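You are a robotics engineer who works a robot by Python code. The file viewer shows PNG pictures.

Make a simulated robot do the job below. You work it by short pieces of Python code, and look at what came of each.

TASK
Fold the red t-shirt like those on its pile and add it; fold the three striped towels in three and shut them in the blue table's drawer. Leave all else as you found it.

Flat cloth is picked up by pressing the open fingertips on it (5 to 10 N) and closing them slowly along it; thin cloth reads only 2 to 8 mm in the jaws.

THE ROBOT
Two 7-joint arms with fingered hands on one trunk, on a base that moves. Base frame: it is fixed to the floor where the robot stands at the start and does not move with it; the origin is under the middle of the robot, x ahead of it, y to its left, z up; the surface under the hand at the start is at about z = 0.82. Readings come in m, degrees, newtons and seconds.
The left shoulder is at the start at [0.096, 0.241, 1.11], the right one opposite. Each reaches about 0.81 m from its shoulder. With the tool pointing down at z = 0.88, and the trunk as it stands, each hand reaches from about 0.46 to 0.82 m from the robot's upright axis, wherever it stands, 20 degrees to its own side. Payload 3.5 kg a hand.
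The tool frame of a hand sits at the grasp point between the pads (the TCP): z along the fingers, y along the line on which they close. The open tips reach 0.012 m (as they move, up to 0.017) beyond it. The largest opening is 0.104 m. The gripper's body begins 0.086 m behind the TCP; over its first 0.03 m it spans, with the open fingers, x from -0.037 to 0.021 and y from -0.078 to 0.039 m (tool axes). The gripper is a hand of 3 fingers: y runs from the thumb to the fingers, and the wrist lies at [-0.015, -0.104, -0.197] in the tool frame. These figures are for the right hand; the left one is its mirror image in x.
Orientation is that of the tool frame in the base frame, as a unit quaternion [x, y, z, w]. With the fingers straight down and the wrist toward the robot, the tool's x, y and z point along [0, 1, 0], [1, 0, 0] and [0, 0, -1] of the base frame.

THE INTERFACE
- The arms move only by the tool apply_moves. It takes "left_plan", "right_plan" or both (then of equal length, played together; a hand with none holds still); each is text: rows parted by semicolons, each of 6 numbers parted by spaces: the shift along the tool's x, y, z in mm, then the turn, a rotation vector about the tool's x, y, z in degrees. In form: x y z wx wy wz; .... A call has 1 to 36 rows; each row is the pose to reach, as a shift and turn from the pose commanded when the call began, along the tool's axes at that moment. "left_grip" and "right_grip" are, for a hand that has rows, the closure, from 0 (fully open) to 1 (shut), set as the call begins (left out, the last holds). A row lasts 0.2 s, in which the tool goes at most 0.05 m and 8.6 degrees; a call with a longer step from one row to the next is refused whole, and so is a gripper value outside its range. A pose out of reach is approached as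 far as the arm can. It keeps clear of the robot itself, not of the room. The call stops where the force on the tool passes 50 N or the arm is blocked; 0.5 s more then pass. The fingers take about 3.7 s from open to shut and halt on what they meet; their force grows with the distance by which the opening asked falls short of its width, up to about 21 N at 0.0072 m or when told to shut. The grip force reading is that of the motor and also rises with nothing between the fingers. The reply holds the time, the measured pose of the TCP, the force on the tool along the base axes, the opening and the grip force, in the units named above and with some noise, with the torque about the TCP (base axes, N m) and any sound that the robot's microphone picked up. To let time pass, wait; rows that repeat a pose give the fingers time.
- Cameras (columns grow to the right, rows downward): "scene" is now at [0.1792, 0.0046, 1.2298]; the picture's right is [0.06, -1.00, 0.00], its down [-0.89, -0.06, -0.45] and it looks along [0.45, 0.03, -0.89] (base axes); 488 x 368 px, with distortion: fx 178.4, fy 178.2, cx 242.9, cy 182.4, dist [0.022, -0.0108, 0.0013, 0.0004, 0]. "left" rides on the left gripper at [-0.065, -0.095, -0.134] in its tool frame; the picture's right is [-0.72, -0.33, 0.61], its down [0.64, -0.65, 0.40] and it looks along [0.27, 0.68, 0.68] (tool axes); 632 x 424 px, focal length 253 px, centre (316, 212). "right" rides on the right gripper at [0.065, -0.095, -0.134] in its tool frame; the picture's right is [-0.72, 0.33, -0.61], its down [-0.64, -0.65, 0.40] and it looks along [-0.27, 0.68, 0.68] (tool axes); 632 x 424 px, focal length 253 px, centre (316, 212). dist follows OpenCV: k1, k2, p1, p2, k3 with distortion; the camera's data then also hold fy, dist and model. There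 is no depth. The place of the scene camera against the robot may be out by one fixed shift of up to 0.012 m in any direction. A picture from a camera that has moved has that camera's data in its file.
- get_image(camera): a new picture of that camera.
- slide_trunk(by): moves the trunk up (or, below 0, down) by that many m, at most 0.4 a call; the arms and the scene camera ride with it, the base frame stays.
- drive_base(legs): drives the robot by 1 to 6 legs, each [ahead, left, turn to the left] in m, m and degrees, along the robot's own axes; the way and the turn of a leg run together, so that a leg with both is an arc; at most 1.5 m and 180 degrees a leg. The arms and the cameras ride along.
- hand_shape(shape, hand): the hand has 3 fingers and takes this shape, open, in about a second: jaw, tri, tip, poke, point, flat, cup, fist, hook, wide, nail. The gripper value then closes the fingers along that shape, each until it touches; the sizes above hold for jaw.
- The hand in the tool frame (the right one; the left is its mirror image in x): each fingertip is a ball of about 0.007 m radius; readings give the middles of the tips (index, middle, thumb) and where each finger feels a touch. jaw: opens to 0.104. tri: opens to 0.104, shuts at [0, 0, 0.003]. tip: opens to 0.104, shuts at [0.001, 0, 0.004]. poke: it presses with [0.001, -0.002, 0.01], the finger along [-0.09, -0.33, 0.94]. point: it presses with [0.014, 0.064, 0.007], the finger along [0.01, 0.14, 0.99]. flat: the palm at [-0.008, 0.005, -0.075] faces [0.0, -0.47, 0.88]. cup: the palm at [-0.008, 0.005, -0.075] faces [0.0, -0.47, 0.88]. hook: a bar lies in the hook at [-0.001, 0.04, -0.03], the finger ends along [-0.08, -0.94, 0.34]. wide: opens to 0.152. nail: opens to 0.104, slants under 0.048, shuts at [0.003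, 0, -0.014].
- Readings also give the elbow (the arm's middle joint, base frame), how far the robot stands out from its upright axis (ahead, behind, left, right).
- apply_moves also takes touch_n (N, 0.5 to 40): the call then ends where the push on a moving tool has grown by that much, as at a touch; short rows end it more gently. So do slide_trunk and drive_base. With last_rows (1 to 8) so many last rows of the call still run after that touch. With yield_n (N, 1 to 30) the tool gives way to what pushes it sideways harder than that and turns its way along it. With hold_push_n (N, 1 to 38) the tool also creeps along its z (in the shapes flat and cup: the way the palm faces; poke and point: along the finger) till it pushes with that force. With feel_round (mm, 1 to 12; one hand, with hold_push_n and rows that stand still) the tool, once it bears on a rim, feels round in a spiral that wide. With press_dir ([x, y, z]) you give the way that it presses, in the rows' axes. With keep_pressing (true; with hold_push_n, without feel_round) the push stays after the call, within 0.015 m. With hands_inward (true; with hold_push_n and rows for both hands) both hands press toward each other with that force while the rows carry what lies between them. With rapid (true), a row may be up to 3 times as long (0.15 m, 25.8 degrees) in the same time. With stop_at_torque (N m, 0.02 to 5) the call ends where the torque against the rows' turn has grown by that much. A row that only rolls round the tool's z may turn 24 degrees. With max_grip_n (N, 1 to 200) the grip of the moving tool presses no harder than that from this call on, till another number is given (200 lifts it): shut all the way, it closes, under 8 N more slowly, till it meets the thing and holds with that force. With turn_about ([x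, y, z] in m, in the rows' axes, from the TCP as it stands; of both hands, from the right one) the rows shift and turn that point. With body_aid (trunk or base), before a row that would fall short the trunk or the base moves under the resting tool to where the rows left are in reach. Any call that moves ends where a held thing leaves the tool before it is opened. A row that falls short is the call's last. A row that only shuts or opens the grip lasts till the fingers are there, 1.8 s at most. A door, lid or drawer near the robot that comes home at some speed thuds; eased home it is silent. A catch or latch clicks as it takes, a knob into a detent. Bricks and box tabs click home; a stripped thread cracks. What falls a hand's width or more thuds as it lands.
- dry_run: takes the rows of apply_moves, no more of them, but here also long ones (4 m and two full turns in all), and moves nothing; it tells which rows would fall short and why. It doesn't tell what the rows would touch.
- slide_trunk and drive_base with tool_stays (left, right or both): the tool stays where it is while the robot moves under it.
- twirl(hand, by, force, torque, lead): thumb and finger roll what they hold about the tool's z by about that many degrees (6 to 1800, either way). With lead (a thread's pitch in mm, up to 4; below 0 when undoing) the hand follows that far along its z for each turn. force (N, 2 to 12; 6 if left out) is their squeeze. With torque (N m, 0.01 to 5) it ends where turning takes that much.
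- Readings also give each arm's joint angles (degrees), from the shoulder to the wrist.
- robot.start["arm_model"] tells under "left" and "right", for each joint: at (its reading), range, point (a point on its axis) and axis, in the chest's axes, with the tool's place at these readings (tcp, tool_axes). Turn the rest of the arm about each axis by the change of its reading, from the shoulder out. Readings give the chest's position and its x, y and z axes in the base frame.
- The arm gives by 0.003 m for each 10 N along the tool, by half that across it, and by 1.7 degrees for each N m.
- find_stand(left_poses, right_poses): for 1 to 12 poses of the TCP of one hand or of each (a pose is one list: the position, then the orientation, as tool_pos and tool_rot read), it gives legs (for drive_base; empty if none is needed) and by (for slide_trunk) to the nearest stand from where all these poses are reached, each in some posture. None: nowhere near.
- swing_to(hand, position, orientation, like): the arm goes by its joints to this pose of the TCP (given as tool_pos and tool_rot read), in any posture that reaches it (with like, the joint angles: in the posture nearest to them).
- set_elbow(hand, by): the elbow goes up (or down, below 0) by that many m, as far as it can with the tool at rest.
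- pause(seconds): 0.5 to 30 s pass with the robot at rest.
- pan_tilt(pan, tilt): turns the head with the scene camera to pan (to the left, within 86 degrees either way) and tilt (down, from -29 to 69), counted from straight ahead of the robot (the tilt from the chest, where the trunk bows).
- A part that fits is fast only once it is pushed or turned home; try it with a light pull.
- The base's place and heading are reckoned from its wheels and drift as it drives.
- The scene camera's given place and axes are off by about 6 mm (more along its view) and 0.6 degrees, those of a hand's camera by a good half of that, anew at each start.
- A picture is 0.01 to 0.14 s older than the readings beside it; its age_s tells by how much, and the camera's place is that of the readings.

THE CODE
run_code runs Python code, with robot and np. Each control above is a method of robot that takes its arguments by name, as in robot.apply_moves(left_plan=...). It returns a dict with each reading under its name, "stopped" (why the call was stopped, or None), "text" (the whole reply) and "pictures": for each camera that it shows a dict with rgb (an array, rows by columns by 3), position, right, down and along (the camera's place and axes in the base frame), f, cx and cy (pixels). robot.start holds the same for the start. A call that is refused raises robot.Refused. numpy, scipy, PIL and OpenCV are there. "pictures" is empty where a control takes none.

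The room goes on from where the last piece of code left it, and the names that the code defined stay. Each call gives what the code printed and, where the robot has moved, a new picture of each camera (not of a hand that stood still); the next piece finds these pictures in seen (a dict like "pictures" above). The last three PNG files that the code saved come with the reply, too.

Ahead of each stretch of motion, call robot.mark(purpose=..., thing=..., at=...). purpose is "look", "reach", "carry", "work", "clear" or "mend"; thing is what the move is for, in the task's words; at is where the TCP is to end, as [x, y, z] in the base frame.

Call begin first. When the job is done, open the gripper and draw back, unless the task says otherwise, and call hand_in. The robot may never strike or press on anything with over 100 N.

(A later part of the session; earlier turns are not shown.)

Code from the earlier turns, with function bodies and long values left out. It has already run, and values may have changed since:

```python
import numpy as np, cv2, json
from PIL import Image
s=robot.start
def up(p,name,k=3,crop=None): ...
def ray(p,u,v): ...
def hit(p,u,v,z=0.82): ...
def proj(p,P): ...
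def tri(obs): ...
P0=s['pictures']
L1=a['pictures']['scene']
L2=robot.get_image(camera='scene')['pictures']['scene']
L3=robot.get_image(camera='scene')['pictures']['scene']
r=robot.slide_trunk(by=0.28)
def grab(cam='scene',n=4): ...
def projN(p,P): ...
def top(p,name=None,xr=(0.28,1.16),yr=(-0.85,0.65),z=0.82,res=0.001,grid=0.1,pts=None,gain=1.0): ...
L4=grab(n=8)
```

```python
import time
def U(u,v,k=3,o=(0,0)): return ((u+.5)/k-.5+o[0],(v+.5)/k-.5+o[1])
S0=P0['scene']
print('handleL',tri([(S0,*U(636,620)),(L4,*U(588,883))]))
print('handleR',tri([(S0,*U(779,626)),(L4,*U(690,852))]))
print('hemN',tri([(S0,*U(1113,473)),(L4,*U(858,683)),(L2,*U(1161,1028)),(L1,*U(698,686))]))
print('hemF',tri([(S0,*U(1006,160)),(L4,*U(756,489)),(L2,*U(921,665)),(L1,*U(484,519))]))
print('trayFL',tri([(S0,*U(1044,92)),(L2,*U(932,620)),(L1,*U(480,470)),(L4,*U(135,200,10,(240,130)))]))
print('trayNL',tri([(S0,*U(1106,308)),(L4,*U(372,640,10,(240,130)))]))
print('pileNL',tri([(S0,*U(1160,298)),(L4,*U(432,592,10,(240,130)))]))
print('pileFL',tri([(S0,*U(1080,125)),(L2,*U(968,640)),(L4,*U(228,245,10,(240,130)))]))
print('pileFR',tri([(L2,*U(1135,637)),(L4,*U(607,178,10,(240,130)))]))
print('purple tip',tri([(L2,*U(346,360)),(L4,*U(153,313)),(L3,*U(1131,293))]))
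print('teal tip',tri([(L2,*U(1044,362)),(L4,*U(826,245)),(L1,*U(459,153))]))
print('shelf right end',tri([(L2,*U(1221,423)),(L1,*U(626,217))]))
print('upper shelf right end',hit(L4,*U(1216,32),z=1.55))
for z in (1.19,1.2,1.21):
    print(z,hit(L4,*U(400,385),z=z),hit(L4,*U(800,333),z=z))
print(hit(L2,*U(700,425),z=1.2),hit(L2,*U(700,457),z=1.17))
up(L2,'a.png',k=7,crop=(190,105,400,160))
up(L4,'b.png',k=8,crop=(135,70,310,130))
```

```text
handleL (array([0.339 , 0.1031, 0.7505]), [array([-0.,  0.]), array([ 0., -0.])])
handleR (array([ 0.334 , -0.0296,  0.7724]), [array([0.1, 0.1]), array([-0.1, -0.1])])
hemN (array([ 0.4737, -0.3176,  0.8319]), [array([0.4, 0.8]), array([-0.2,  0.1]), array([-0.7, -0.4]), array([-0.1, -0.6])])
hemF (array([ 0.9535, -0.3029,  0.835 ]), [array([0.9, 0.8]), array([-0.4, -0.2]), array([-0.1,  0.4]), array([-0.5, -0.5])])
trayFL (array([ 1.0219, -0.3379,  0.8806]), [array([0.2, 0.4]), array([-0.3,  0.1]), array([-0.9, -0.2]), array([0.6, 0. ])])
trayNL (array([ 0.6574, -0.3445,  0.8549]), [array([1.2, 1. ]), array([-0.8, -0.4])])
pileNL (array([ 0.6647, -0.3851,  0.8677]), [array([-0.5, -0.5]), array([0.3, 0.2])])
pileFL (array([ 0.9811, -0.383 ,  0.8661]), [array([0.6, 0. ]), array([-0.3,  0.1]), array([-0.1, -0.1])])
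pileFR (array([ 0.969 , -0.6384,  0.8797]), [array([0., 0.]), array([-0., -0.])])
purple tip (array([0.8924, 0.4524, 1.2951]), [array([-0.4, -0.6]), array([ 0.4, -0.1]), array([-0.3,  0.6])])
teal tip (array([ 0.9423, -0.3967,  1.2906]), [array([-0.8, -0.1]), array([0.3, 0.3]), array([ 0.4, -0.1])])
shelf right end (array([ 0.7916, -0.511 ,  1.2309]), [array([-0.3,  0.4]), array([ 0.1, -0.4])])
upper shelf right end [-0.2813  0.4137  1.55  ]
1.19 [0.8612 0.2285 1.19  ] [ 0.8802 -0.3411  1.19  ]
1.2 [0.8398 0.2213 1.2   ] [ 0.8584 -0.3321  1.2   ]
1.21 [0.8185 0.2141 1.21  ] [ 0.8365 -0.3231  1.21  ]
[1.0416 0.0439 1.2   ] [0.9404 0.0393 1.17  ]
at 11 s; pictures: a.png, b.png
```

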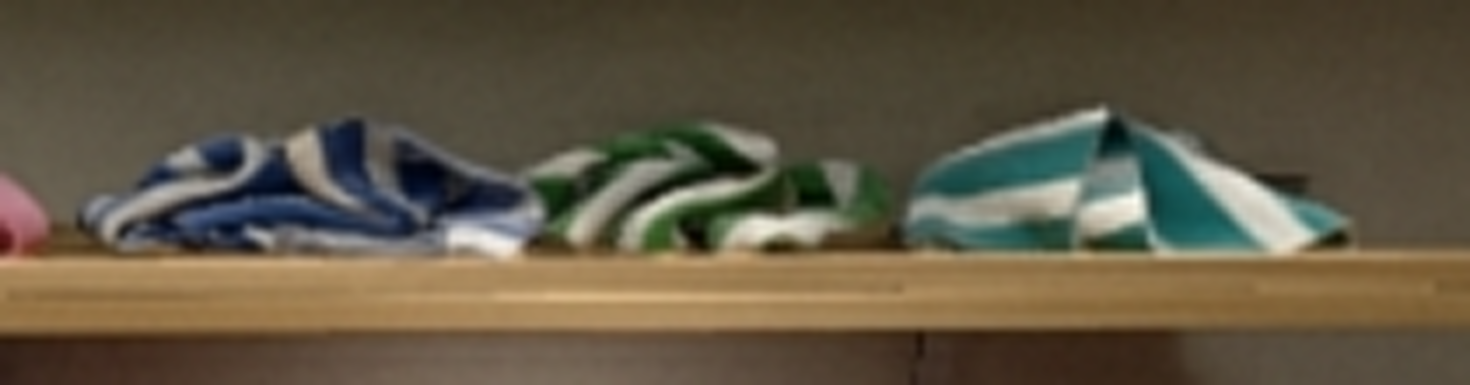

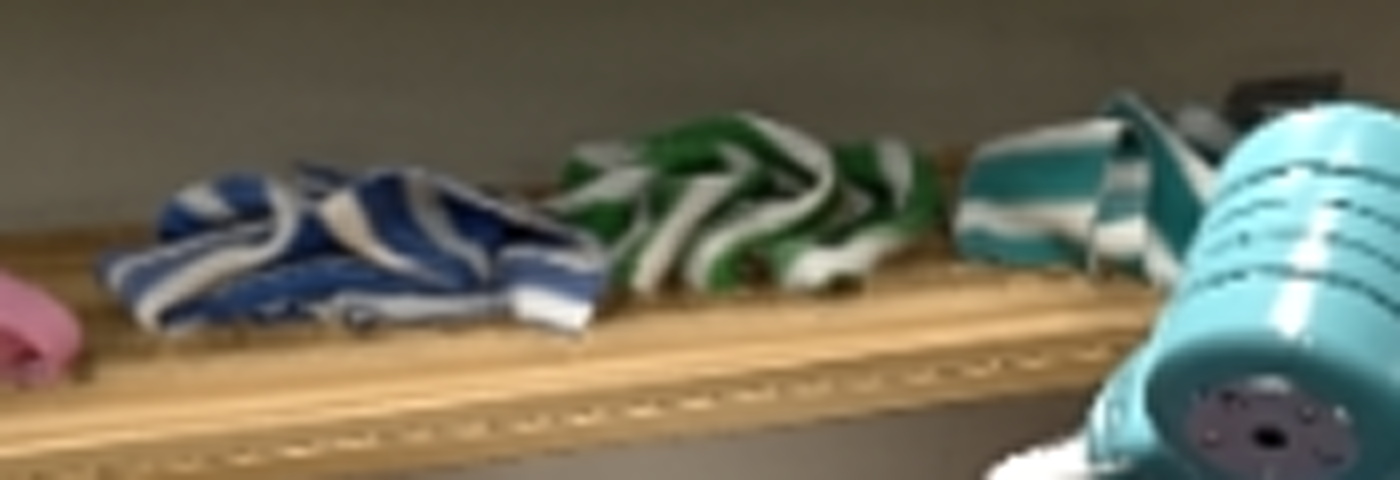

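```python
from scipy.spatial.transform import Rotation as Rot
R1=grab('right');Lf1=grab('left')
print('hemN',tri([(P0['right'],321,408.5),(R1,216,386)]))
for z in (0.82,0.83):
    print(z,hit(P0['right'],321,408.5,z),hit(R1,216,386,z),hit(R1,309,199,z), hit(P0['left'],583,229,z),hit(Lf1,555,309,z))
print('pitN',tri([(P0['left'],583,229),(Lf1,555,309)]))
def tipsW(r,h):
    R=Rot.from_quat(r[h+'_tool_rot']).as_matrix();return np.array(r[h+'_tool_pos'])+np.array(r[h+'_fingertips'])@R.T
def draw(p,pts,name,k=4,crop=None):
    im=np.asarray(p['rgb']);o=(0,0)
    if crop: im=im[crop[1]:crop[3],crop[0]:crop[2]];o=crop[:2]
    im=cv2.resize(im,None,fx=k,fy=k,interpolation=cv2.INTER_CUBIC)
    for q in pts:
        u,v=proj(p,q); d=(np.array(q)-p['position'])@p['along']
        cv2.circle(im,(int(round((u-o[0]+.5)*k-.5)),int(round((v-o[1]+.5)*k-.5))),max(2,int(0.007*p['f']/d*k)),(0,255,0),1)
    if name: Image.fromarray(im).save(name)
    return im
r4=r
T0=np.vstack([tipsW(s,'left'),tipsW(s,'right')]);T4=np.vstack([tipsW(r4,'left'),tipsW(r4,'right')])
draw(S0,T0,'a.png',k=6,crop=(140,60,380,170))
draw(L4,T4,'b.png',k=8,crop=(105,125,295,235))
top(R1,'c.png',xr=(0.3,1.15),yr=(-0.8,0.4),z=0.825)
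```

```text
hemN (array([ 0.4786, -0.3122,  0.8239]), [array([ 0.2, -1.4]), array([-0.3,  0.7])])
0.82 [ 0.4782 -0.3156  0.82  ] [ 0.48   -0.3134  0.82  ] [ 0.9677 -0.2958  0.82  ] [0.4653 0.0968 0.82  ] [0.4664 0.098  0.82  ]
0.83 [ 0.4764 -0.3076  0.83  ] [ 0.4791 -0.3098  0.83  ] [ 0.9572 -0.2926  0.83  ] [0.4632 0.1001 0.83  ] [0.4655 0.0992 0.83  ]
pitN (array([0.4655, 0.0979, 0.8221]), [array([-2.3, -0.4]), array([0.9, 0.3])])
at 11 s; pictures: a.png, b.png, c.png
```

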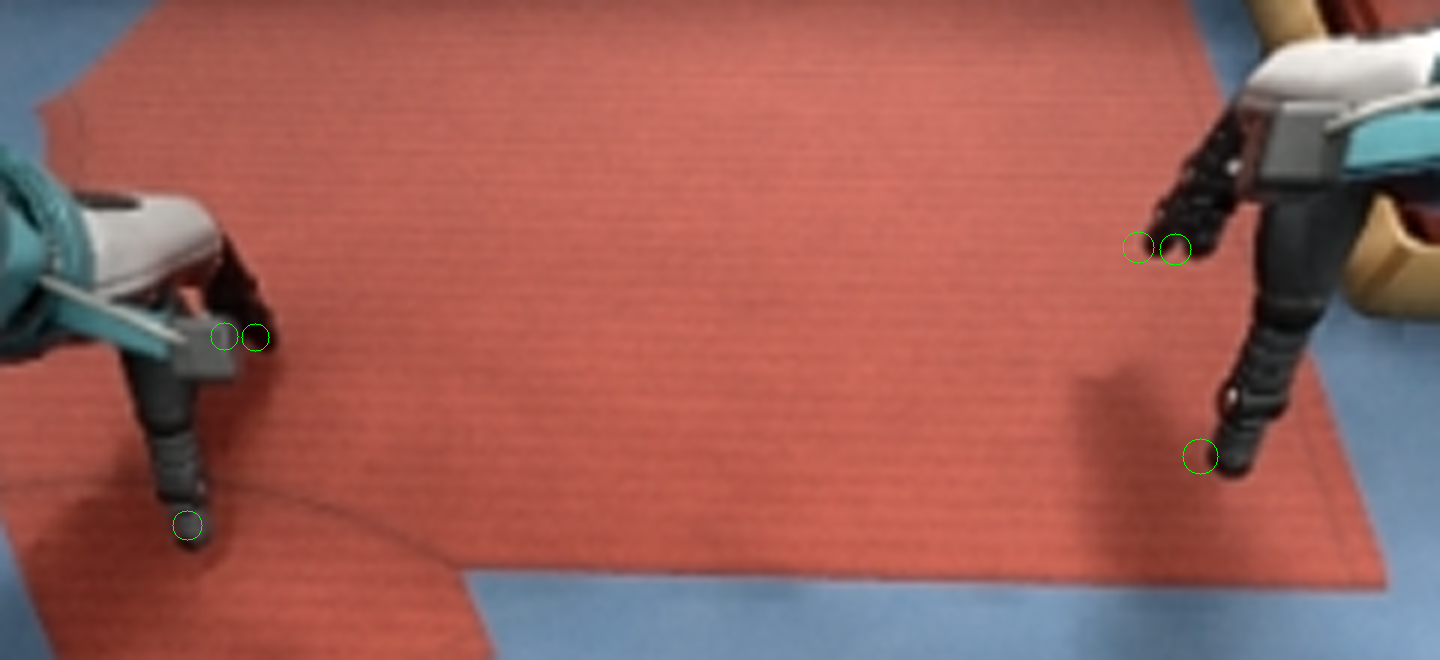

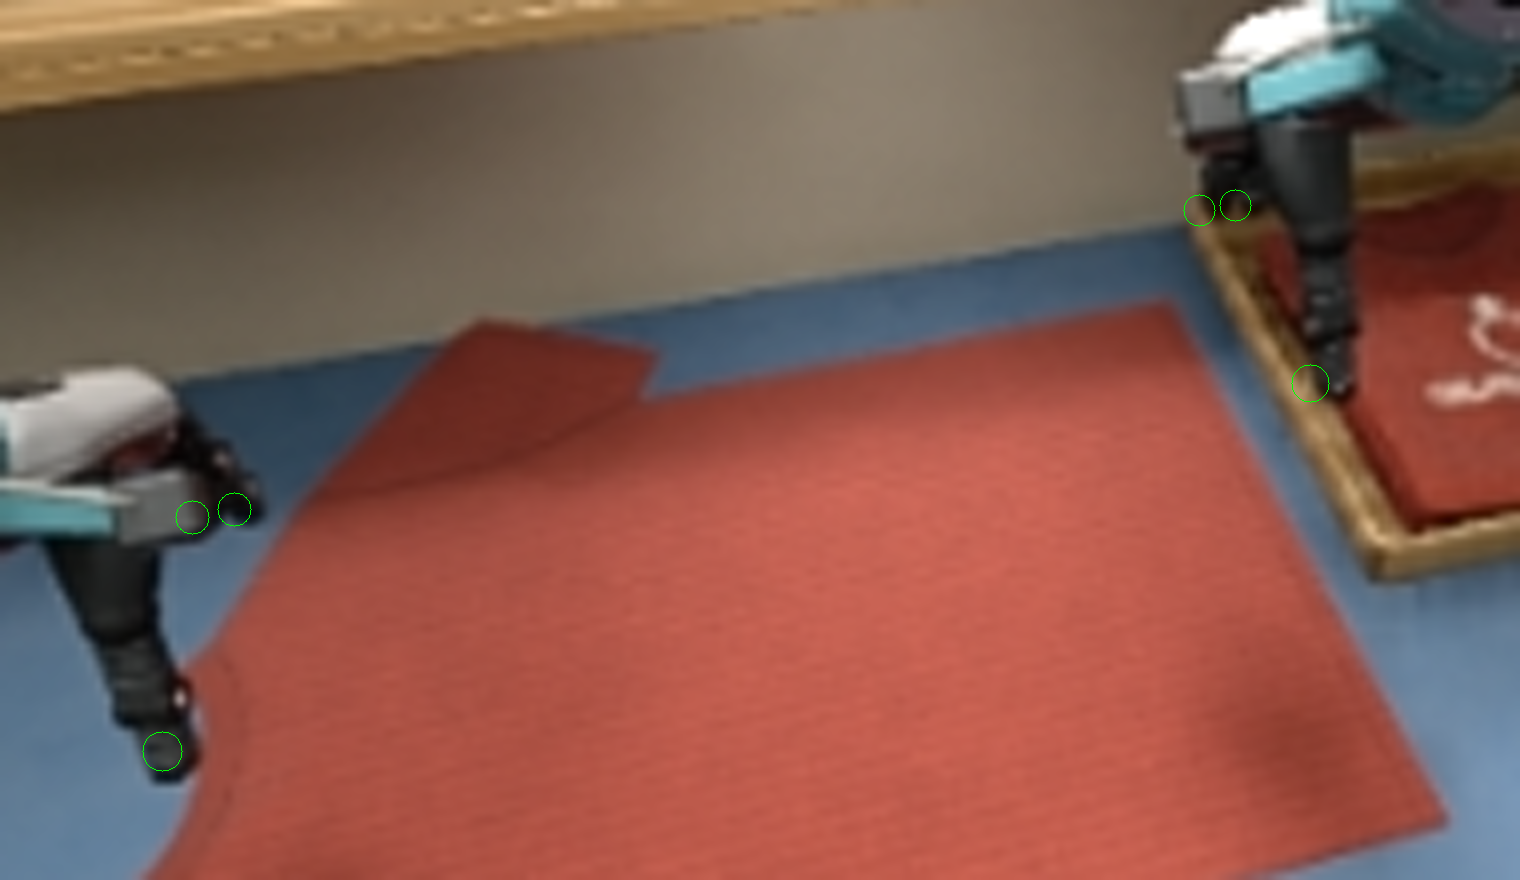

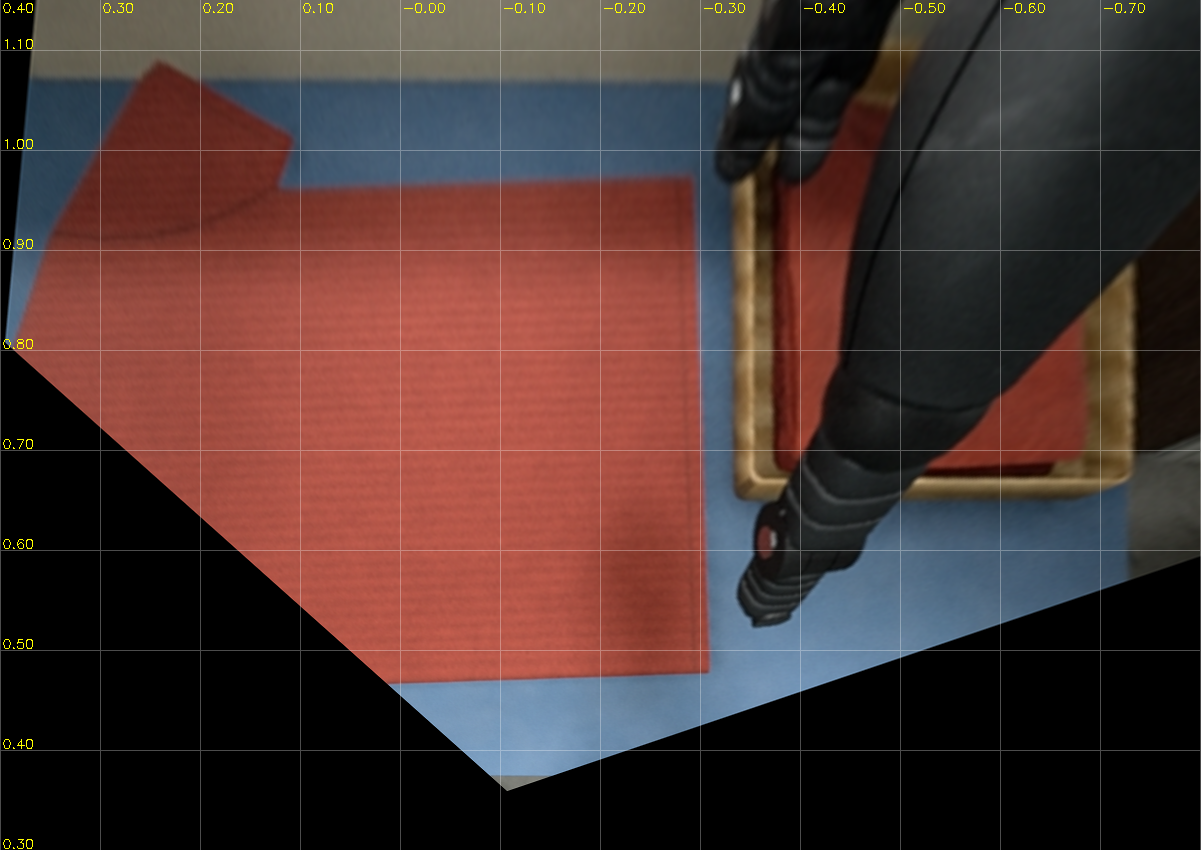

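```python
from scipy.optimize import least_squares
def corr(p,x):
    q=dict(p);R=np.stack([p['right'],p['down'],p['along']],1)
    R2=R@Rot.from_rotvec(x[3:6]).as_matrix()
    q['position']=p['position']+R@x[:3]+(x[6:9] if len(x)>6 else 0)
    q['right'],q['down'],q['along']=R2.T
    return q
known=[(S0,T0[2],U(192,533,6,(140,60))),(S0,T0[0],U(263,342,6,(140,60))),(S0,T0[5],U(1231,460,6,(140,60))),(S0,T0[3],U(1160,245,6,(140,60))),(S0,T0[4],U(1196,247,6,(140,60))),
(L4,T4[2],U(172,762,8,(105,125))),(L4,T4[0],U(247,509,8,(105,125))),(L4,T4[5],U(1335,382,8,(105,125))),
(L2,T0[2],U(431,1044)),(L2,T0[5],U(1038,963)),(L1,T0[5],U(598,697)),(L3,T0[2],U(998,938))]
feat={'hemN':[('s',S0,U(1388,590,6,(140,60))),('s',L4,U(1449,822,8,(105,125))),('s',L2,U(1161,1028)),('s',L1,U(698,686)),('r',P0['right'],(321,408.5)),('r',R1,(216,386))],
'hemF':[('s',S0,U(1006,160)),('s',L4,U(1172,298,8,(105,125))),('s',L2,U(921,665)),('s',L1,U(484,519)),('r',R1,proj(R1,[0.974,-0.292,0.825]))],
'pitN':[('s',S0,U(462,570,6,(140,60))),('s',L4,U(581,764)),('s',L2,U(602,1053)),('s',L1,U(205,1089)),('l',P0['left'],(583,229)),('l',Lf1,(555,309))],
'slF1':[('s',S0,U(703,134)),('s',L4,U(661,353,8,(105,125))),('s',L2,U(675,653)),('s',L1,U(137,633)),('s',L3,U(1420,774)),('r',R1,proj(R1,[1.012,0.107,0.825])),('l',Lf1,(359,121))],
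'slN1':[('s',S0,U(667,510)),('s',L4,U(596,795)),('l',Lf1,(616,336))],
'neckF':[('s',S0,U(36,105,6,(140,60))),('s',L2,U(427,749)),('l',Lf1,(305,252))]}
names=list(feat)
def res(x):
    cs={'s':x[:9],'r':x[9:15],'l':x[15:21]};zt=x[21];out=[]
    for p,P,uv in known: out+=list((proj(corr(p,cs['s']),P)-uv)/0.7)
    for i,n in enumerate(names):
        P=[x[22+2*i],x[23+2*i],zt]
        for c,p,uv in feat[n]: out+=list((proj(corr(p,cs[c]),P)-uv)/(0.5 if c=='s' else 1.0))
    out+=list(x[:3]/0.006)+list(x[3:6]/0.01)+list(x[6:9]/0.007)
    for o in (9,15): out+=list(x[o:o+3]/0.003)+list(x[o+3:o+6]/0.006)
    return np.array(out)
x0=np.zeros(22+2*len(names));x0[21]=0.825
for i,n in enumerate(names): x0[22+2*i:24+2*i]=hit(feat[n][0][1],*feat[n][0][2])[:2]
sol=least_squares(res,x0,x_scale=0.01);X=sol.x
print(X[:9],X[9:15],X[15:21],X[21]);print(dict(zip(names,X[22:].reshape(-1,2))));print(np.round(sol.fun,1))
CAL={'scene':X[:9],'right':X[9:15],'left':X[15:21]}
def C(p,cam='scene'): return corr(p,CAL[cam])
def grab(cam='scene',n=3):
    ps=[robot.get_image(camera=cam)['pictures'][cam] for i in range(n)]
    p=dict(ps[-1]); p['rgb']=np.mean([q['rgb'].astype(float) for q in ps],0).round().astype(np.uint8)
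    return C(p,cam)
c0,c1,c2,c3,c4=[C(p) for p in (S0,L1,L2,L3,L4)]
top(c4,'a.png',z=X[21]);top(c4,'b.png',z=0.865,xr=(0.6,1.1),yr=(-0.75,-0.28),res=0.0005,grid=0.05)
print('handleL',tri([(c0,*U(636,620)),(c4,*U(588,883))]))
print('handleR',tri([(c0,*U(779,626)),(c4,*U(690,852))]))
print('trayFL',tri([(c0,*U(1044,92)),(c2,*U(932,620)),(c1,*U(480,470)),(c4,*U(135,200,10,(240,130)))]))
print('trayNL',tri([(c0,*U(1106,308)),(c4,*U(372,640,10,(240,130)))]))
print('pileNL',tri([(c0,*U(1160,298)),(c4,*U(432,592,10,(240,130)))]))
print('pileFL',tri([(c0,*U(1080,125)),(c2,*U(968,640)),(c4,*U(228,245,10,(240,130)))]))
print('pileFR',tri([(c2,*U(1135,637)),(c4,*U(607,178,10,(240,130)))]))
print('shelf right end',tri([(c2,*U(1221,423)),(c1,*U(626,217))]))
```

```text
[-0.0003 -0.0006  0.0024 -0.0013 -0.001   0.0059  0.0058  0.0062 -0.0029] [ 0.0008 -0.0025  0.0051 -0.0079  0.0022  0.0032] [-0.0026 -0.0012  0.0023 -0.0059  0.0011  0.0017] 0.8249180544526946
{'hemN': array([ 0.4809, -0.3114]), 'hemF': array([ 0.9707, -0.2992]), 'pitN': array([0.467 , 0.1004]), 'slF1': array([1.0125, 0.0977]), 'slN1': array([0.4214, 0.0801]), 'neckF': array([0.7856, 0.3942])}
[ 0.4  0.3 -0.6 -0.  -0.7 -0.4 -0.  -0.1  0.5 -0.1  0.5  0.1 -0.4  1.4
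  0.1  0.1  1.1 -1.6 -0.6 -0.8  0.7  0.8 -1.2  0.5 -0.1 -0.6  0.3  0.2
  0.7  0.2  0.3  0.4  0.3 -0.8 -0.9  0.2  0.3 -0.1  0.3  0.4  0.1  0.
 -1.5  0.   0.5  1.   0.5  0.3 -1.4  0.3 -0.2  1.3 -0.9 -0.7 -0.2 -0.4
  0.8 -0.5  0.3 -0.  -0.2  0.   0.6 -0.3  0.3  0.6 -0.4 -0.1  0.4  0.4
 -0.6  0.1  0.8 -0.3  1.  -0.4 -0.6  1.2 -0.1 -0.4 -0.3 -0.3  0.7  0.2
 -0.1 -0.1  0.4 -0.1 -0.1  0.6  0.8  0.9 -0.4  0.3 -0.8  1.7 -1.3  0.4
  0.5 -0.9 -0.4  0.8 -1.   0.2  0.3]
handleL (array([0.3587, 0.1185, 0.7077]), [array([-0.1,  0. ]), array([ 0. , -0.1])])
handleR (array([ 0.3398, -0.0212,  0.7723]), [array([-0.1, -0.2]), array([0.1, 0.1])])
trayFL (array([ 1.0303, -0.3329,  0.8743]), [array([-0.2, -0.3]), array([ 0.2, -0. ]), array([-0.8,  0.5]), array([ 0.7, -0.1])])
trayNL (array([ 0.6642, -0.3384,  0.8479]), [array([0.9, 0.7]), array([-0.6, -0.3])])
pileNL (array([ 0.6705, -0.3786,  0.8613]), [array([-0.8, -0.8]), array([0.6, 0.3])])
pileFL (array([ 0.9922, -0.379 ,  0.8566]), [array([-0.1, -0.2]), array([0.1, 0.2]), array([-0. , -0.1])])
pileFR (array([ 0.9814, -0.6359,  0.868 ]), [array([0.2, 0.2]), array([-0.1, -0.1])])
shelf right end (array([ 0.8116, -0.5166,  1.2241]), [array([ 0.1, -0.2]), array([-0. ,  0.2])])
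at 11 s; pictures: a.png, b.png
```

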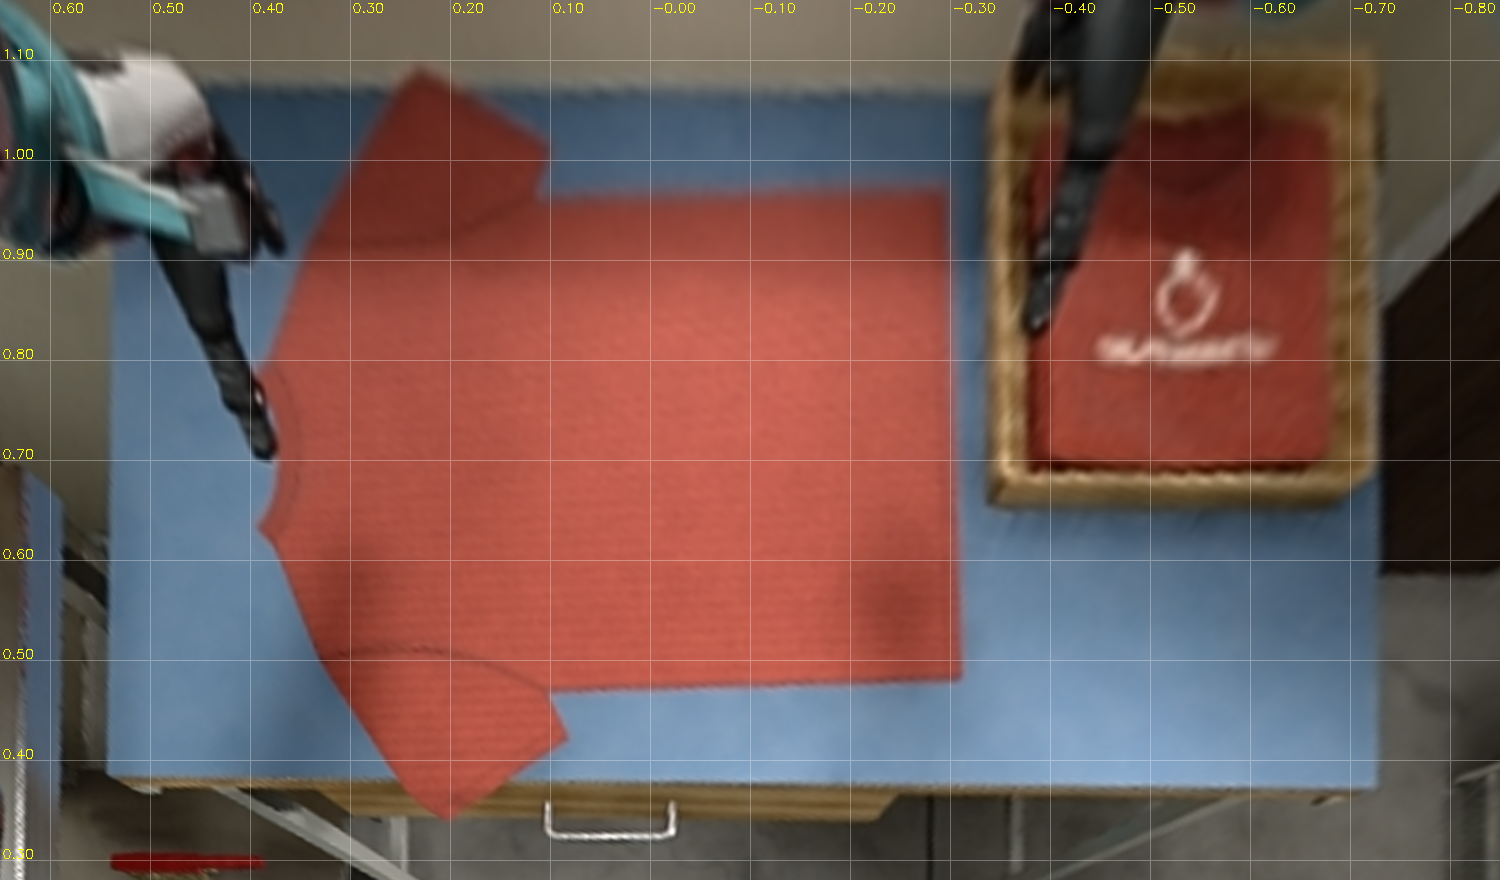

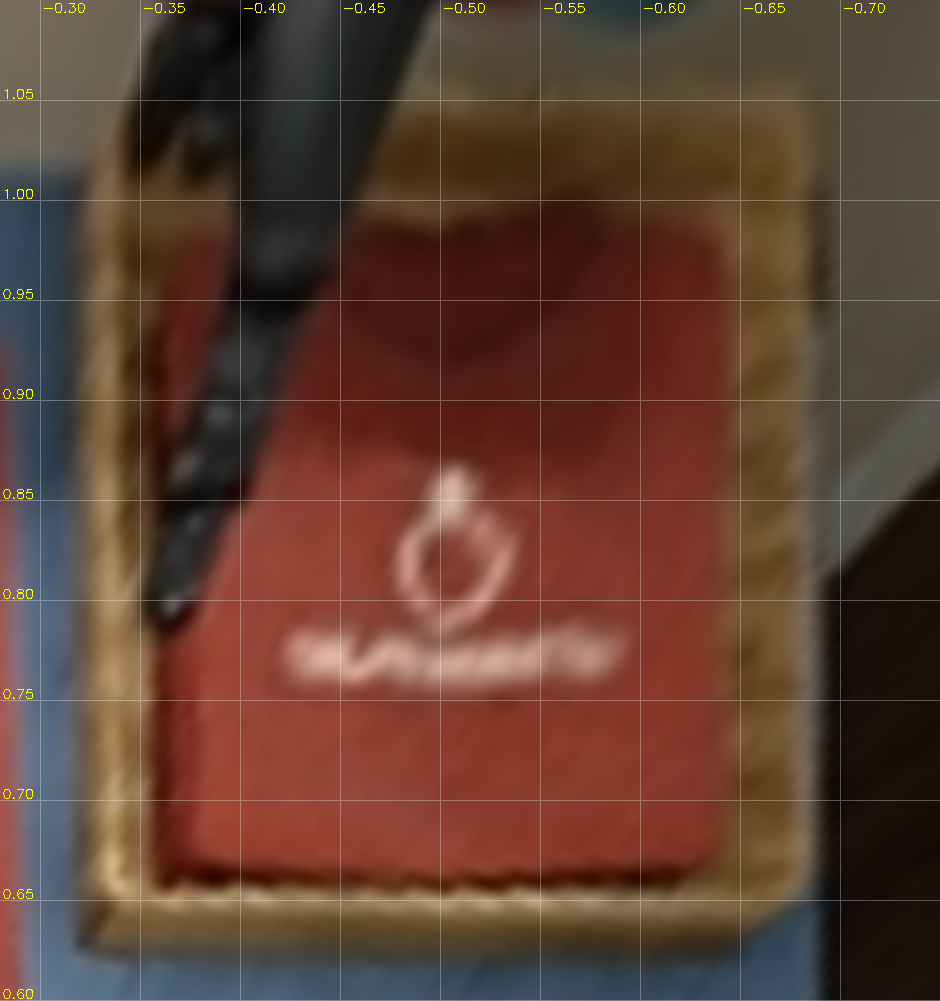

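```python
from scipy.spatial.transform import Slerp
AM=s['arm_model']
R0=np.array([[0,1,0],[1,0,0],[0,0,-1.]])  # columns: tool x,y,z
def ori(yaw=0,pitch=0,roll=0):
    # yaw about base z; pitch>0: fingers swing toward the finger side (tool +y); roll about the closing axis (tool y)
    return Rot.from_euler('z',yaw,degrees=True).as_matrix()@R0@Rot.from_euler('x',-pitch,degrees=True).as_matrix()@Rot.from_euler('y',roll,degrees=True).as_matrix()
print(ori(0,30)[:,2],ori(0,0,30)[:,2])
def quat(R): return Rot.from_matrix(R).as_quat()
def fk(h,q,full=False):
    m=AM[h];R=np.eye(3);t=np.zeros(3);pts=[]
    for i in range(7):
        a=np.array(m['axis'][i]);a/=np.linalg.norm(a);p=np.array(m['point'][i])
        pts.append(R@p+t)
        Ri=Rot.from_rotvec(a*np.radians(q[i]-m['at'][i])).as_matrix()
        t=t+R@(p-Ri@p);R=R@Ri
    P=R@np.array(m['tcp'])+t;RR=R@np.array(m['tool_axes']).T
    return (P,RR,np.array(pts)) if full else (P,RR)
def chest_of(r): return np.array(r['chest position']),np.array(r['chest axes']).T
for h in('left','right'):
    c,Rc=chest_of(r4);P,RR=fk(h,r4[h+'_joint angles']);print(c+Rc@P,r4[h+'_tool_pos'])
def pose(p,R): return list(map(float,p))+list(map(float,quat(R)))
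for x in (0.9,1.02,1.15):
    try:
        o=robot.find_stand(left_poses=[pose([x,0.19,0.835],ori())],right_poses=[pose([x-0.08,-0.27,0.835],ori())]);print(x,{k:v for k,v in o.items() if k!='pictures'})
    except Exception as e: print(x,e)
```

```text
[ 0.5    0.    -0.866] [ 0.     0.5   -0.866]
[0.5235 0.2165 1.1253] [0.5237, 0.2165, 1.1257]
[ 0.5315 -0.1977  1.193 ] [0.5314, -0.1976, 1.1929]
0.9 {'stopped': None, 'text': 'legs: [[0.225, 0.0, 0.0], [0.0, 0.0, -15.0]]\nby: -0.2', 'legs': [[0.225, 0.0, 0.0], [0.0, 0.0, -15.0]], 'by': -0.2}
1.02 {'stopped': None, 'text': 'legs: None\nby: None', 'legs': None, 'by': None}
1.15 {'stopped': None, 'text': 'legs: None\nby: None', 'legs': None, 'by': None}
at 11 s; pictures: scene
```

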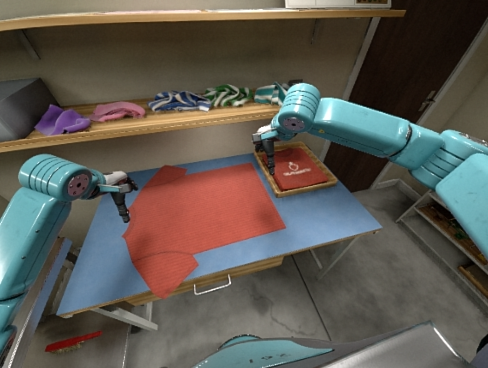

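```python
for x,y,z,p in [(0.93,0.24,0.835,0),(0.96,0.24,0.835,0),(0.99,0.24,0.835,0),(1.02,0.24,0.835,0),(1.05,0.24,0.835,0),(1.02,0.24,0.835,25),(1.06,0.24,0.835,25),(1.0,-0.1,1.3,60),(1.05,-0.1,1.3,60),(1.1,-0.1,1.3,60)]:
    o=robot.find_stand(left_poses=[pose([x,y,z],ori(0,p))]);print(x,y,z,p,o['legs'],o['by'])
for x,p in [(0.92,0),(0.95,0),(0.98,0),(0.98,20),(0.98,35),(1.02,35),(1.05,35)]:
    o=robot.find_stand(left_poses=[pose([x,-0.4,0.875],ori(0,p))],right_poses=[pose([x,-0.62,0.875],ori(0,p))]);print(x,p,o['legs'],o['by'])
```

```text
0.93 0.24 0.835 0 [[0.225, 0.0, 0.0], [0.0, 0.0, -30.0]] -0.2
0.96 0.24 0.835 0 [[0.225, 0.075, 0.0], [0.0, 0.0, -30.0]] -0.2
0.99 0.24 0.835 0 [[0.225, 0.075, 0.0], [0.0, 0.0, -60.0]] -0.2
1.02 0.24 0.835 0 [[0.225, 0.15, 0.0], [0.0, 0.0, -60.0]] -0.2
1.05 0.24 0.835 0 [[0.225, 0.15, 0.0], [0.0, 0.0, -60.0]] -0.2
1.02 0.24 0.835 25 [[0.225, 0.075, 0.0], [0.0, 0.0, -60.0]] -0.2
1.06 0.24 0.835 25 [[0.225, 0.15, 0.0], [0.0, 0.0, -60.0]] -0.2
1.0 -0.1 1.3 60 [[0.225, -0.075, 0.0], [0.0, 0.0, -30.0]] 0.0
1.05 -0.1 1.3 60 [[0.225, -0.15, 0.0], [0.0, 0.0, -30.0]] -0.1
1.1 -0.1 1.3 60 [[0.225, -0.075, 0.0], [0.0, 0.0, -60.0]] 0.0
0.92 0 [[0.3, -0.375, 0.0]] -0.2
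0.95 0 [[0.3, -0.375, 0.0]] -0.2
0.98 0 [[0.6, -0.975, 0.0], [0.0, 0.0, 30.0]] -0.4
0.98 20 [[0.3, -0.375, 0.0]] -0.2
0.98 35 [[0.3, -0.375, 0.0]] -0.2
1.02 35 [[0.525, -0.975, 0.0], [0.0, 0.0, 30.0]] -0.4
1.05 35 [[0.6, -0.975, 0.0], [0.0, 0.0, 30.0]] -0.4
at 11 s; pictures: scene
```

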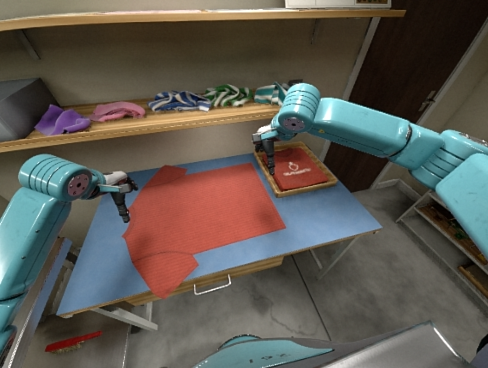

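```python
ST=dict(r4); LOG=[]
def cur(h): return np.array(ST[h+'_tool_pos']),Rot.from_quat(ST[h+'_tool_rot']).as_matrix()
def show(r,hands=('left','right')):
    print('t=%.1f'%r['time'],'stopped:',r['stopped'],'base',r['robot x, y, heading'],'chest',r['chest position'])
    for h in hands:
        R=Rot.from_quat(r[h+'_tool_rot']).as_matrix()
        print(' ',h,r[h+'_tool_pos'],'z',np.round(R[:,2],2),'y',np.round(R[:,1],2),'F',r[h+'_wrist_force'],'w',r[h+'_width'],'gf',r[h+'_grip_force'],'q',r[h+'_joint angles'],'elb',r[h+'_elbow'])
    std=set(s.keys())
    ex=[l for l in r['text'].split('\n') if l.split(':')[0] not in std]
    if ex: print('  ',ex)
def upd(r,hands=('left','right'),quiet=False):
    ST.update({k:v for k,v in r.items() if k!='pictures'});LOG.append({k:v for k,v in r.items() if k!='pictures'})
    if not quiet: show(r,hands)
    return r
def rows_of(h,poses,ref=None):
    p0,Rc=ref or cur(h)
    return '; '.join(' '.join('%.2f'%v for v in list(Rc.T@(np.array(p)-p0)*1000)+list(np.degrees(Rot.from_matrix(Rc.T@R).as_rotvec()))) for p,R in poses)
from scipy.interpolate import PchipInterpolator
def plan(W,step=0.04,ang=7.5,n=None,ease=True):
    # W: {hand:[(p,R),...]} same number of waypoints for both hands; smooth, synchronous
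    hs=list(W);K=len(W[hs[0]]);full={}
    for h in hs:
        p0,Rc=cur(h);L=[(p0,Rc)]
        for p,R in W[h]: L.append((L[-1][0] if p is None else np.array(p,float),L[-1][1] if R is None else R))
        full[h]=L
    d=np.array([max(max(np.linalg.norm(full[h][i+1][0]-full[h][i][0])/step,np.degrees(Rot.from_matrix(full[h][i][1].T@full[h][i+1][1]).magnitude())/ang) for h in hs)+1e-3 for i in range(K)])
    t=np.r_[0,np.cumsum(d)];N=n or max(1,int(np.ceil(t[-1]))+(1 if ease and t[-1]>2 else 0))
    while True:
        w=np.ones(N)
        if ease and N>3: w[0]=0.55;w[-1]=0.45
        tt=np.minimum(np.cumsum(w)/w.sum()*t[-1],t[-1]);out={};ok=True
        for h in hs:
            P=PchipInterpolator(t,np.array([a for a,b in full[h]]))(tt);Rs=Slerp(t,Rot.from_matrix(np.array([b for a,b in full[h]])))(tt).as_matrix()
            out[h]=list(zip(P,Rs));L=[full[h][0]]+out[h]
            for (a,A),(b,B) in zip(L,L[1:]):
                if np.linalg.norm(a-b)>0.049 or np.degrees(Rot.from_matrix(A.T@B).magnitude())>8.4: ok=False
        if ok: return out
        N+=1
def dry(W,**k):
    o=plan(W,**k);N=len(next(iter(o.values())));idx=np.unique(np.linspace(0,N-1,min(N,36)).round().astype(int))
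    r=robot.dry_run(**{h+'_plan':rows_of(h,[o[h][i] for i in idx]) for h in o});print(N,'rows;',r['text']);return r
def go(W,step=0.04,ang=7.5,n=None,ease=True,hold=0,quiet=False,**kw):
    o=plan(W,step,ang,n,ease)
    for h in o: o[h]+= [o[h][-1]]*hold
    N=len(next(iter(o.values())));nc=int(np.ceil(N/36));sz=int(np.ceil(N/nc))
    for i in range(0,N,sz):
        r=robot.apply_moves(**{h+'_plan':rows_of(h,o[h][i:i+sz]) for h in o},**kw)
        upd(r,list(o),quiet or (i+sz<N and not r['stopped']))
        if r['stopped']: break
    return r
def still(hands,n=1,quiet=False,**kw):
    return upd(robot.apply_moves(**{h+'_plan':'; '.join(['0 0 0 0 0 0']*n) for h in hands},**kw),hands,quiet)
def chest_model(bx,by,hd,cz):
    a=np.radians(np.interp(cz,[0.9,1.1144,1.395,1.44],[20.4,12.26,1.48,0]))
    Rz=Rot.from_euler('z',hd,degrees=True).as_matrix()
    return np.array([bx,by,0])+Rz@[0.36*np.sin(a),0,cz],Rz@Rot.from_euler('y',a).as_matrix()
def ik(h,p,R,ch,q0=None,w=0.002):
    c,Rc=ch;pt=Rc.T@(np.array(p)-c);Rt=Rc.T@R
    rg=np.array(AM[h]['range']);q0=np.clip(np.array(q0 if q0 is not None else ST[h+'_joint angles'],float),rg[:,0]+2.1,rg[:,1]-2.1)
    def f(q):
        P,RR=fk(h,q);return np.r_[(P-pt)*1000,np.degrees(Rot.from_matrix(RR.T@Rt).as_rotvec())*3,(q-q0)*w*10]
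    o=least_squares(f,q0,bounds=(rg[:,0]+2,rg[:,1]-2),max_nfev=60)
    pts=fk(h,o.x,True)[2]@Rc.T+c
    return o.x,np.linalg.norm(o.fun[:6]),pts
def chk(h,poses,stand,q0=None):
    ch=chest_model(*stand)
    for p,R in poses:
        q0,e,pts=ik(h,p,R,ch,q0);print(h,np.round(p,3),'err %.1f'%e,np.round(q0).astype(int),'elb',np.round(pts[3],2),'wr',np.round(pts[5],2))
    return q0
for st in [(0,0,0,1.16),(0.03,0,0,1.2)]:
    print(st)
    chk('left',[([0.415,0.158,0.84],ori(20)),([0.58,0.16,0.98],ori(0,-15)),([0.73,0.16,0.86],ori(0,0))],st)
    chk('right',[([0.516,-0.285,0.84],ori(0)),([0.6,-0.285,0.93],ori(0,-15)),([0.68,-0.285,0.86],ori(0,-15))],st)
for st in [(0.21,0,-10,1.12),(0.21,0,-10,1.16)]:
    print(st)
    chk('left',[([0.74,0.16,0.86],ori(-15,-35)),([1.0,0.18,0.84],ori(-20)),([0.84,0.18,0.98],ori(0,25)),([0.68,0.18,0.86],ori(0,35))],st)
    chk('right',[([0.68,-0.285,0.86],ori(0,-35)),([0.93,-0.275,0.84],ori(0)),([0.76,-0.275,0.86],ori(0,35))],st)
```

```text
(0, 0, 0, 1.16)
left [0.415 0.158 0.84 ] err 0.1 [  48   36  -64  135   13 -113   87] elb [0.25 0.4  0.96] wr [0.31 0.14 1.04]
left [0.58 0.16 0.98] err 0.0 [  77   24  -45   90   47 -107   42] elb [0.35 0.34 1.06] wr [0.53 0.18 1.2 ]
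left [0.73 0.16 0.86] err 0.0 [ 76  12 -53  48  33 -63  30] elb [0.37 0.28 1.05] wr [0.63 0.18 1.06]
right [ 0.516 -0.285  0.84 ] err 0.0 [  65   64  -71  117 -141   64 -119] elb [ 0.22 -0.5   1.07] wr [ 0.41 -0.3   1.04]
right [ 0.6   -0.285  0.93 ] err 0.0 [  84   45  -65   84 -116   83 -145] elb [ 0.31 -0.44  1.1 ] wr [ 0.55 -0.3   1.15]
right [ 0.68  -0.285  0.86 ] err 0.0 [  84   28  -67   48 -118   69 -162] elb [ 0.36 -0.36  1.09] wr [ 0.63 -0.3   1.08]
(0.03, 0, 0, 1.2)
left [0.415 0.158 0.84 ] err 0.0 [  16   23  -42  134  -13 -107   60] elb [0.16 0.34 0.92] wr [0.31 0.14 1.04]
left [0.58 0.16 0.98] err 0.0 [  60   16  -30   97   30 -113   34] elb [0.35 0.31 1.03] wr [0.53 0.18 1.2 ]
left [0.73 0.16 0.86] err 0.0 [ 63   9 -36  54  19 -65  25] elb [0.36 0.27 1.04] wr [0.63 0.18 1.06]
right [ 0.516 -0.285  0.84 ] err 0.0 [  58   65  -74  118 -149   60 -114] elb [ 0.23 -0.5   1.1 ] wr [ 0.41 -0.3   1.04]
right [ 0.6   -0.285  0.93 ] err 0.0 [  77   48  -67   90 -118   79 -141] elb [ 0.31 -0.45  1.13] wr [ 0.55 -0.3   1.15]
right [ 0.68  -0.285  0.86 ] err 0.0 [  77   31  -69   55 -119   66 -157] elb [ 0.36 -0.37  1.1 ] wr [ 0.63 -0.3   1.08]
(0.21, 0, -10, 1.12)
left [0.74 0.16 0.86] err 0.0 [  64   37  -40   96   59 -113   34] elb [0.58 0.35 0.98] wr [0.77 0.17 1.08]
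left [1.   0.18 0.84] err 0.0 [ 80  23 -42  38  52 -59  -8] elb [0.63 0.27 1.03] wr [0.91 0.23 1.04]
left [0.84 0.18 0.98] err 0.0 [ 50  42 -23 125  17 -89  44] elb [0.54 0.38 0.95] wr [0.66 0.2  1.11]
left [0.68 0.18 0.86] err 31.7 [ 38  64 -78 142 -42 -88  96] elb [0.46 0.46 0.97] wr [0.49 0.19 0.92]
right [ 0.68  -0.285  0.86 ] err 0.0 [  82   37  -67   90 -107   99 -141] elb [ 0.48 -0.45  1.04] wr [ 0.71 -0.3   1.08]
right [ 0.93  -0.275  0.84 ] err 0.0 [  89   10  -71   35 -121   53 -163] elb [ 0.55 -0.33  1.06] wr [ 0.83 -0.29  1.04]
right [ 0.76  -0.275  0.86 ] err 20.1 [  22   20  -12  119 -162   51 -170] elb [ 0.32 -0.36  0.84] wr [ 0.57 -0.32  0.97]
(0.21, 0, -10, 1.16)
left [0.74 0.16 0.86] err 0.0 [  55   31  -32   92   47 -113   26] elb [0.56 0.32 0.98] wr [0.77 0.17 1.08]
left [1.   0.18 0.84] err 0.6 [ 83  14 -32  14  47 -49 -22] elb [0.63 0.23 1.09] wr [0.91 0.23 1.04]
left [0.84 0.18 0.98] err 0.1 [ 38  30 -14 123   8 -85  32] elb [0.5  0.34 0.93] wr [0.66 0.2  1.11]
left [0.68 0.18 0.86] err 0.0 [-15  27 -13 142 -31 -54  49] elb [0.27 0.37 0.9 ] wr [0.48 0.2  0.96]
right [ 0.68  -0.285  0.86 ] err 0.0 [  78   35  -69   86 -110   94 -144] elb [ 0.47 -0.44  1.06] wr [ 0.71 -0.3   1.08]
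right [ 0.93  -0.275  0.84 ] err 3.6 [  89    3  -95   19  -95   40 -170] elb [ 0.55 -0.29  1.1 ] wr [ 0.82 -0.29  1.04]
right [ 0.76  -0.275  0.86 ] err 21.6 [  19   21  -14  111 -162   42 -170] elb [ 0.3  -0.36  0.88] wr [ 0.57 -0.32  0.97]
at 11 s; pictures: none, as the robot has not moved
```

```python
robot.mark(purpose='reach',thing='red t-shirt, near hem corner and sleeve',at=[0.512,-0.287,0.86])
try:
    upd(robot.swing_to(hand='right',position=[0.512,-0.287,1.15],orientation=list(quat(ori(0))),like=[45,35,-35,105,28,-85,42]))
except robot.Refused as e: print('refused',e)
```

```text
t=15.1 stopped: None base [-0.0007, 0.0016, -0.1] chest [0.0094, -0.0, 1.3942]
  left [0.5237, 0.2165, 1.127] z [-0.  0. -1.] y [ 1.  0. -0.] F [-0.1, 0.3, -0.3] w 0.1037 gf 0.1 q [38.8, 27.7, -28.1, 105.6, 24.5, -92.1, 31.9] elb [0.215, 0.369, 1.192]
  right [0.5122, -0.287, 1.1497] z [ 0.  0. -1.] y [ 1. -0.  0.] F [-0.1, 0.8, -1.0] w 0.1037 gf 0.1 q [39.3, 42.4, -26.6, 108.5, 37.6, -87.6, 32.0] elb [0.192, -0.434, 1.227]
at 15 s; pictures: scene, right
```

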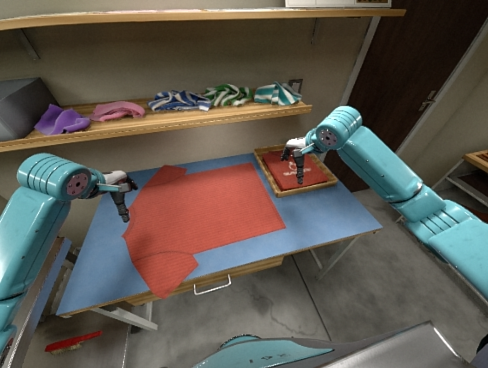

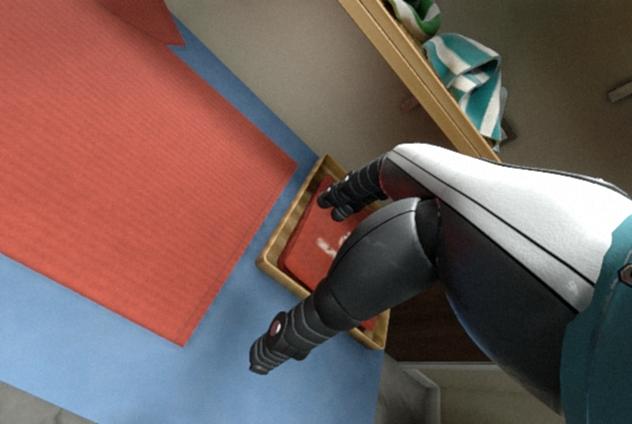

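```python
H5=grab(n=6);R2=grab('right')
upd(robot.pan_tilt(pan=0,tilt=55),quiet=True)
upd(robot.slide_trunk(by=-0.215))
W={'left':[([0.415,0.158,0.86],ori(12))],'right':[([0.512,-0.287,0.86],ori(0))]}
dry(W)
```

```text
t=19.4 stopped: None base [-0.0008, 0.0016, -0.1] chest [0.0536, 0.0, 1.1796]
  left [0.5237, 0.2168, 0.9131] z [-0.  0. -1.] y [ 1.  0. -0.] F [-0.1, 0.0, -0.4] w 0.1037 gf 0.0 q [37.7, 25.1, -21.0, 117.0, 20.5, -99.2, 29.2] elb [0.232, 0.359, 0.947]
  right [0.512, -0.2876, 0.9358] z [ 0.  0. -1.] y [ 1. -0.  0.] F [0.5, 0.3, -0.5] w 0.1037 gf 0.1 q [37.6, 42.8, -18.5, 119.5, 36.5, -93.2, 32.8] elb [0.208, -0.439, 0.991]
5 rows; every row is in reach
left fingertips at the last pose, as now bent (base frame): [[0.474, 0.164, 0.856], [0.471, 0.181, 0.855], [0.358, 0.145, 0.857]]
right fingertips at the last pose, as now bent (base frame): [[0.57, -0.28, 0.856], [0.571, -0.297, 0.855], [0.453, -0.287, 0.857]]
at 19 s; pictures: scene, right, left
```

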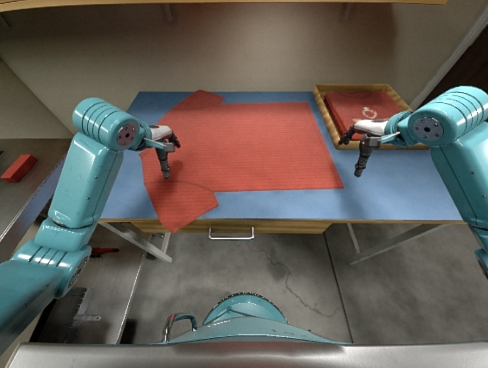

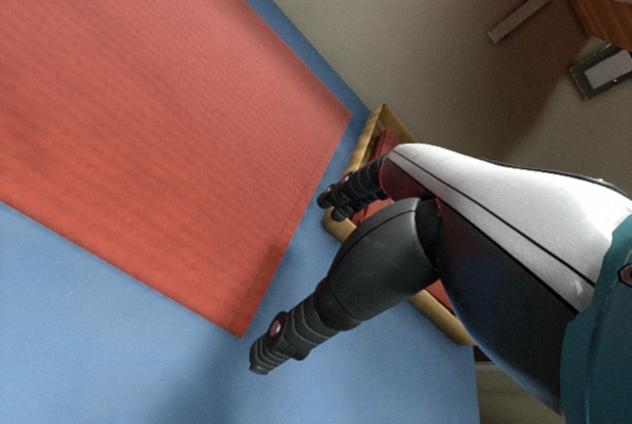

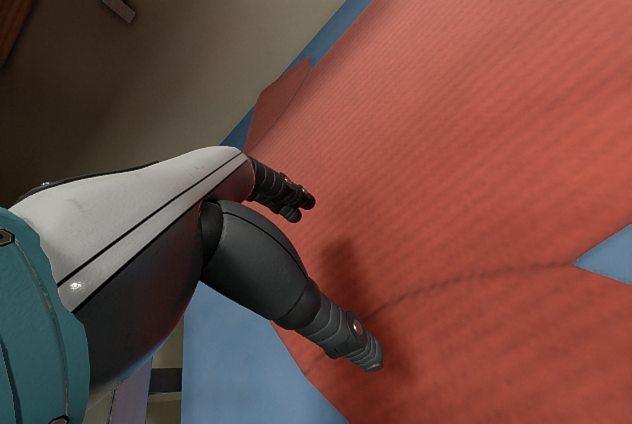

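```python
t0=time.time()
r=go(W,step=0.015,left_grip=0.6,right_grip=0.6)
print(r['left_fingertips'],r['right_fingertips'],time.time()-t0)
pl=grab('left');pr=grab('right')
def foot(h,z=0.825): 
    t=tipsW(ST,h).copy();t[:,2]=z;return t
a=top(pl,xr=(0.32,0.6),yr=(0.02,0.34),z=0.825,res=0.0005,grid=0.05,name='a.png',pts=foot('left'))
a=top(pr,xr=(0.42,0.7),yr=(-0.4,-0.1),z=0.825,res=0.0005,grid=0.05,name='b.png',pts=foot('right'))
```

```text
t=21.9 stopped: None base [-0.0007, 0.0016, -0.1] chest [0.0538, 0.0, 1.1795]
  left [0.4148, 0.1575, 0.8592] z [ 0. -0. -1.] y [0.98 0.21 0.  ] F [0.2, 0.0, 0.3] w 0.0413 gf 0.0 q [21.0, 19.8, -34.8, 134.3, -4.7, -108.0, 48.0] elb [0.159, 0.327, 0.899]
  right [0.5119, -0.2867, 0.8589] z [ 0.  0. -1.] y [ 1. -0. -0.] F [0.8, 0.4, 0.1] w 0.0424 gf 0.0 q [28.3, 41.7, -20.8, 115.1, 29.6, -81.1, 32.0] elb [0.177, -0.433, 0.967]
   ["left joints allow a turn about the tool's z of: [260.0, -30.0]", "right joints allow a turn about the tool's z of: [120.0, -200.0]"]
[[-0.0063, 0.0279, 0.004], [0.0109, 0.0273, 0.0046], [0.0002, -0.0293, 0.0024]] [[0.0065, 0.0275, 0.0037], [-0.0105, 0.0286, 0.0047], [0.0001, -0.0292, 0.0028]] 3.089043617248535
at 22 s; pictures: scene, right, left, a.png, b.png
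```

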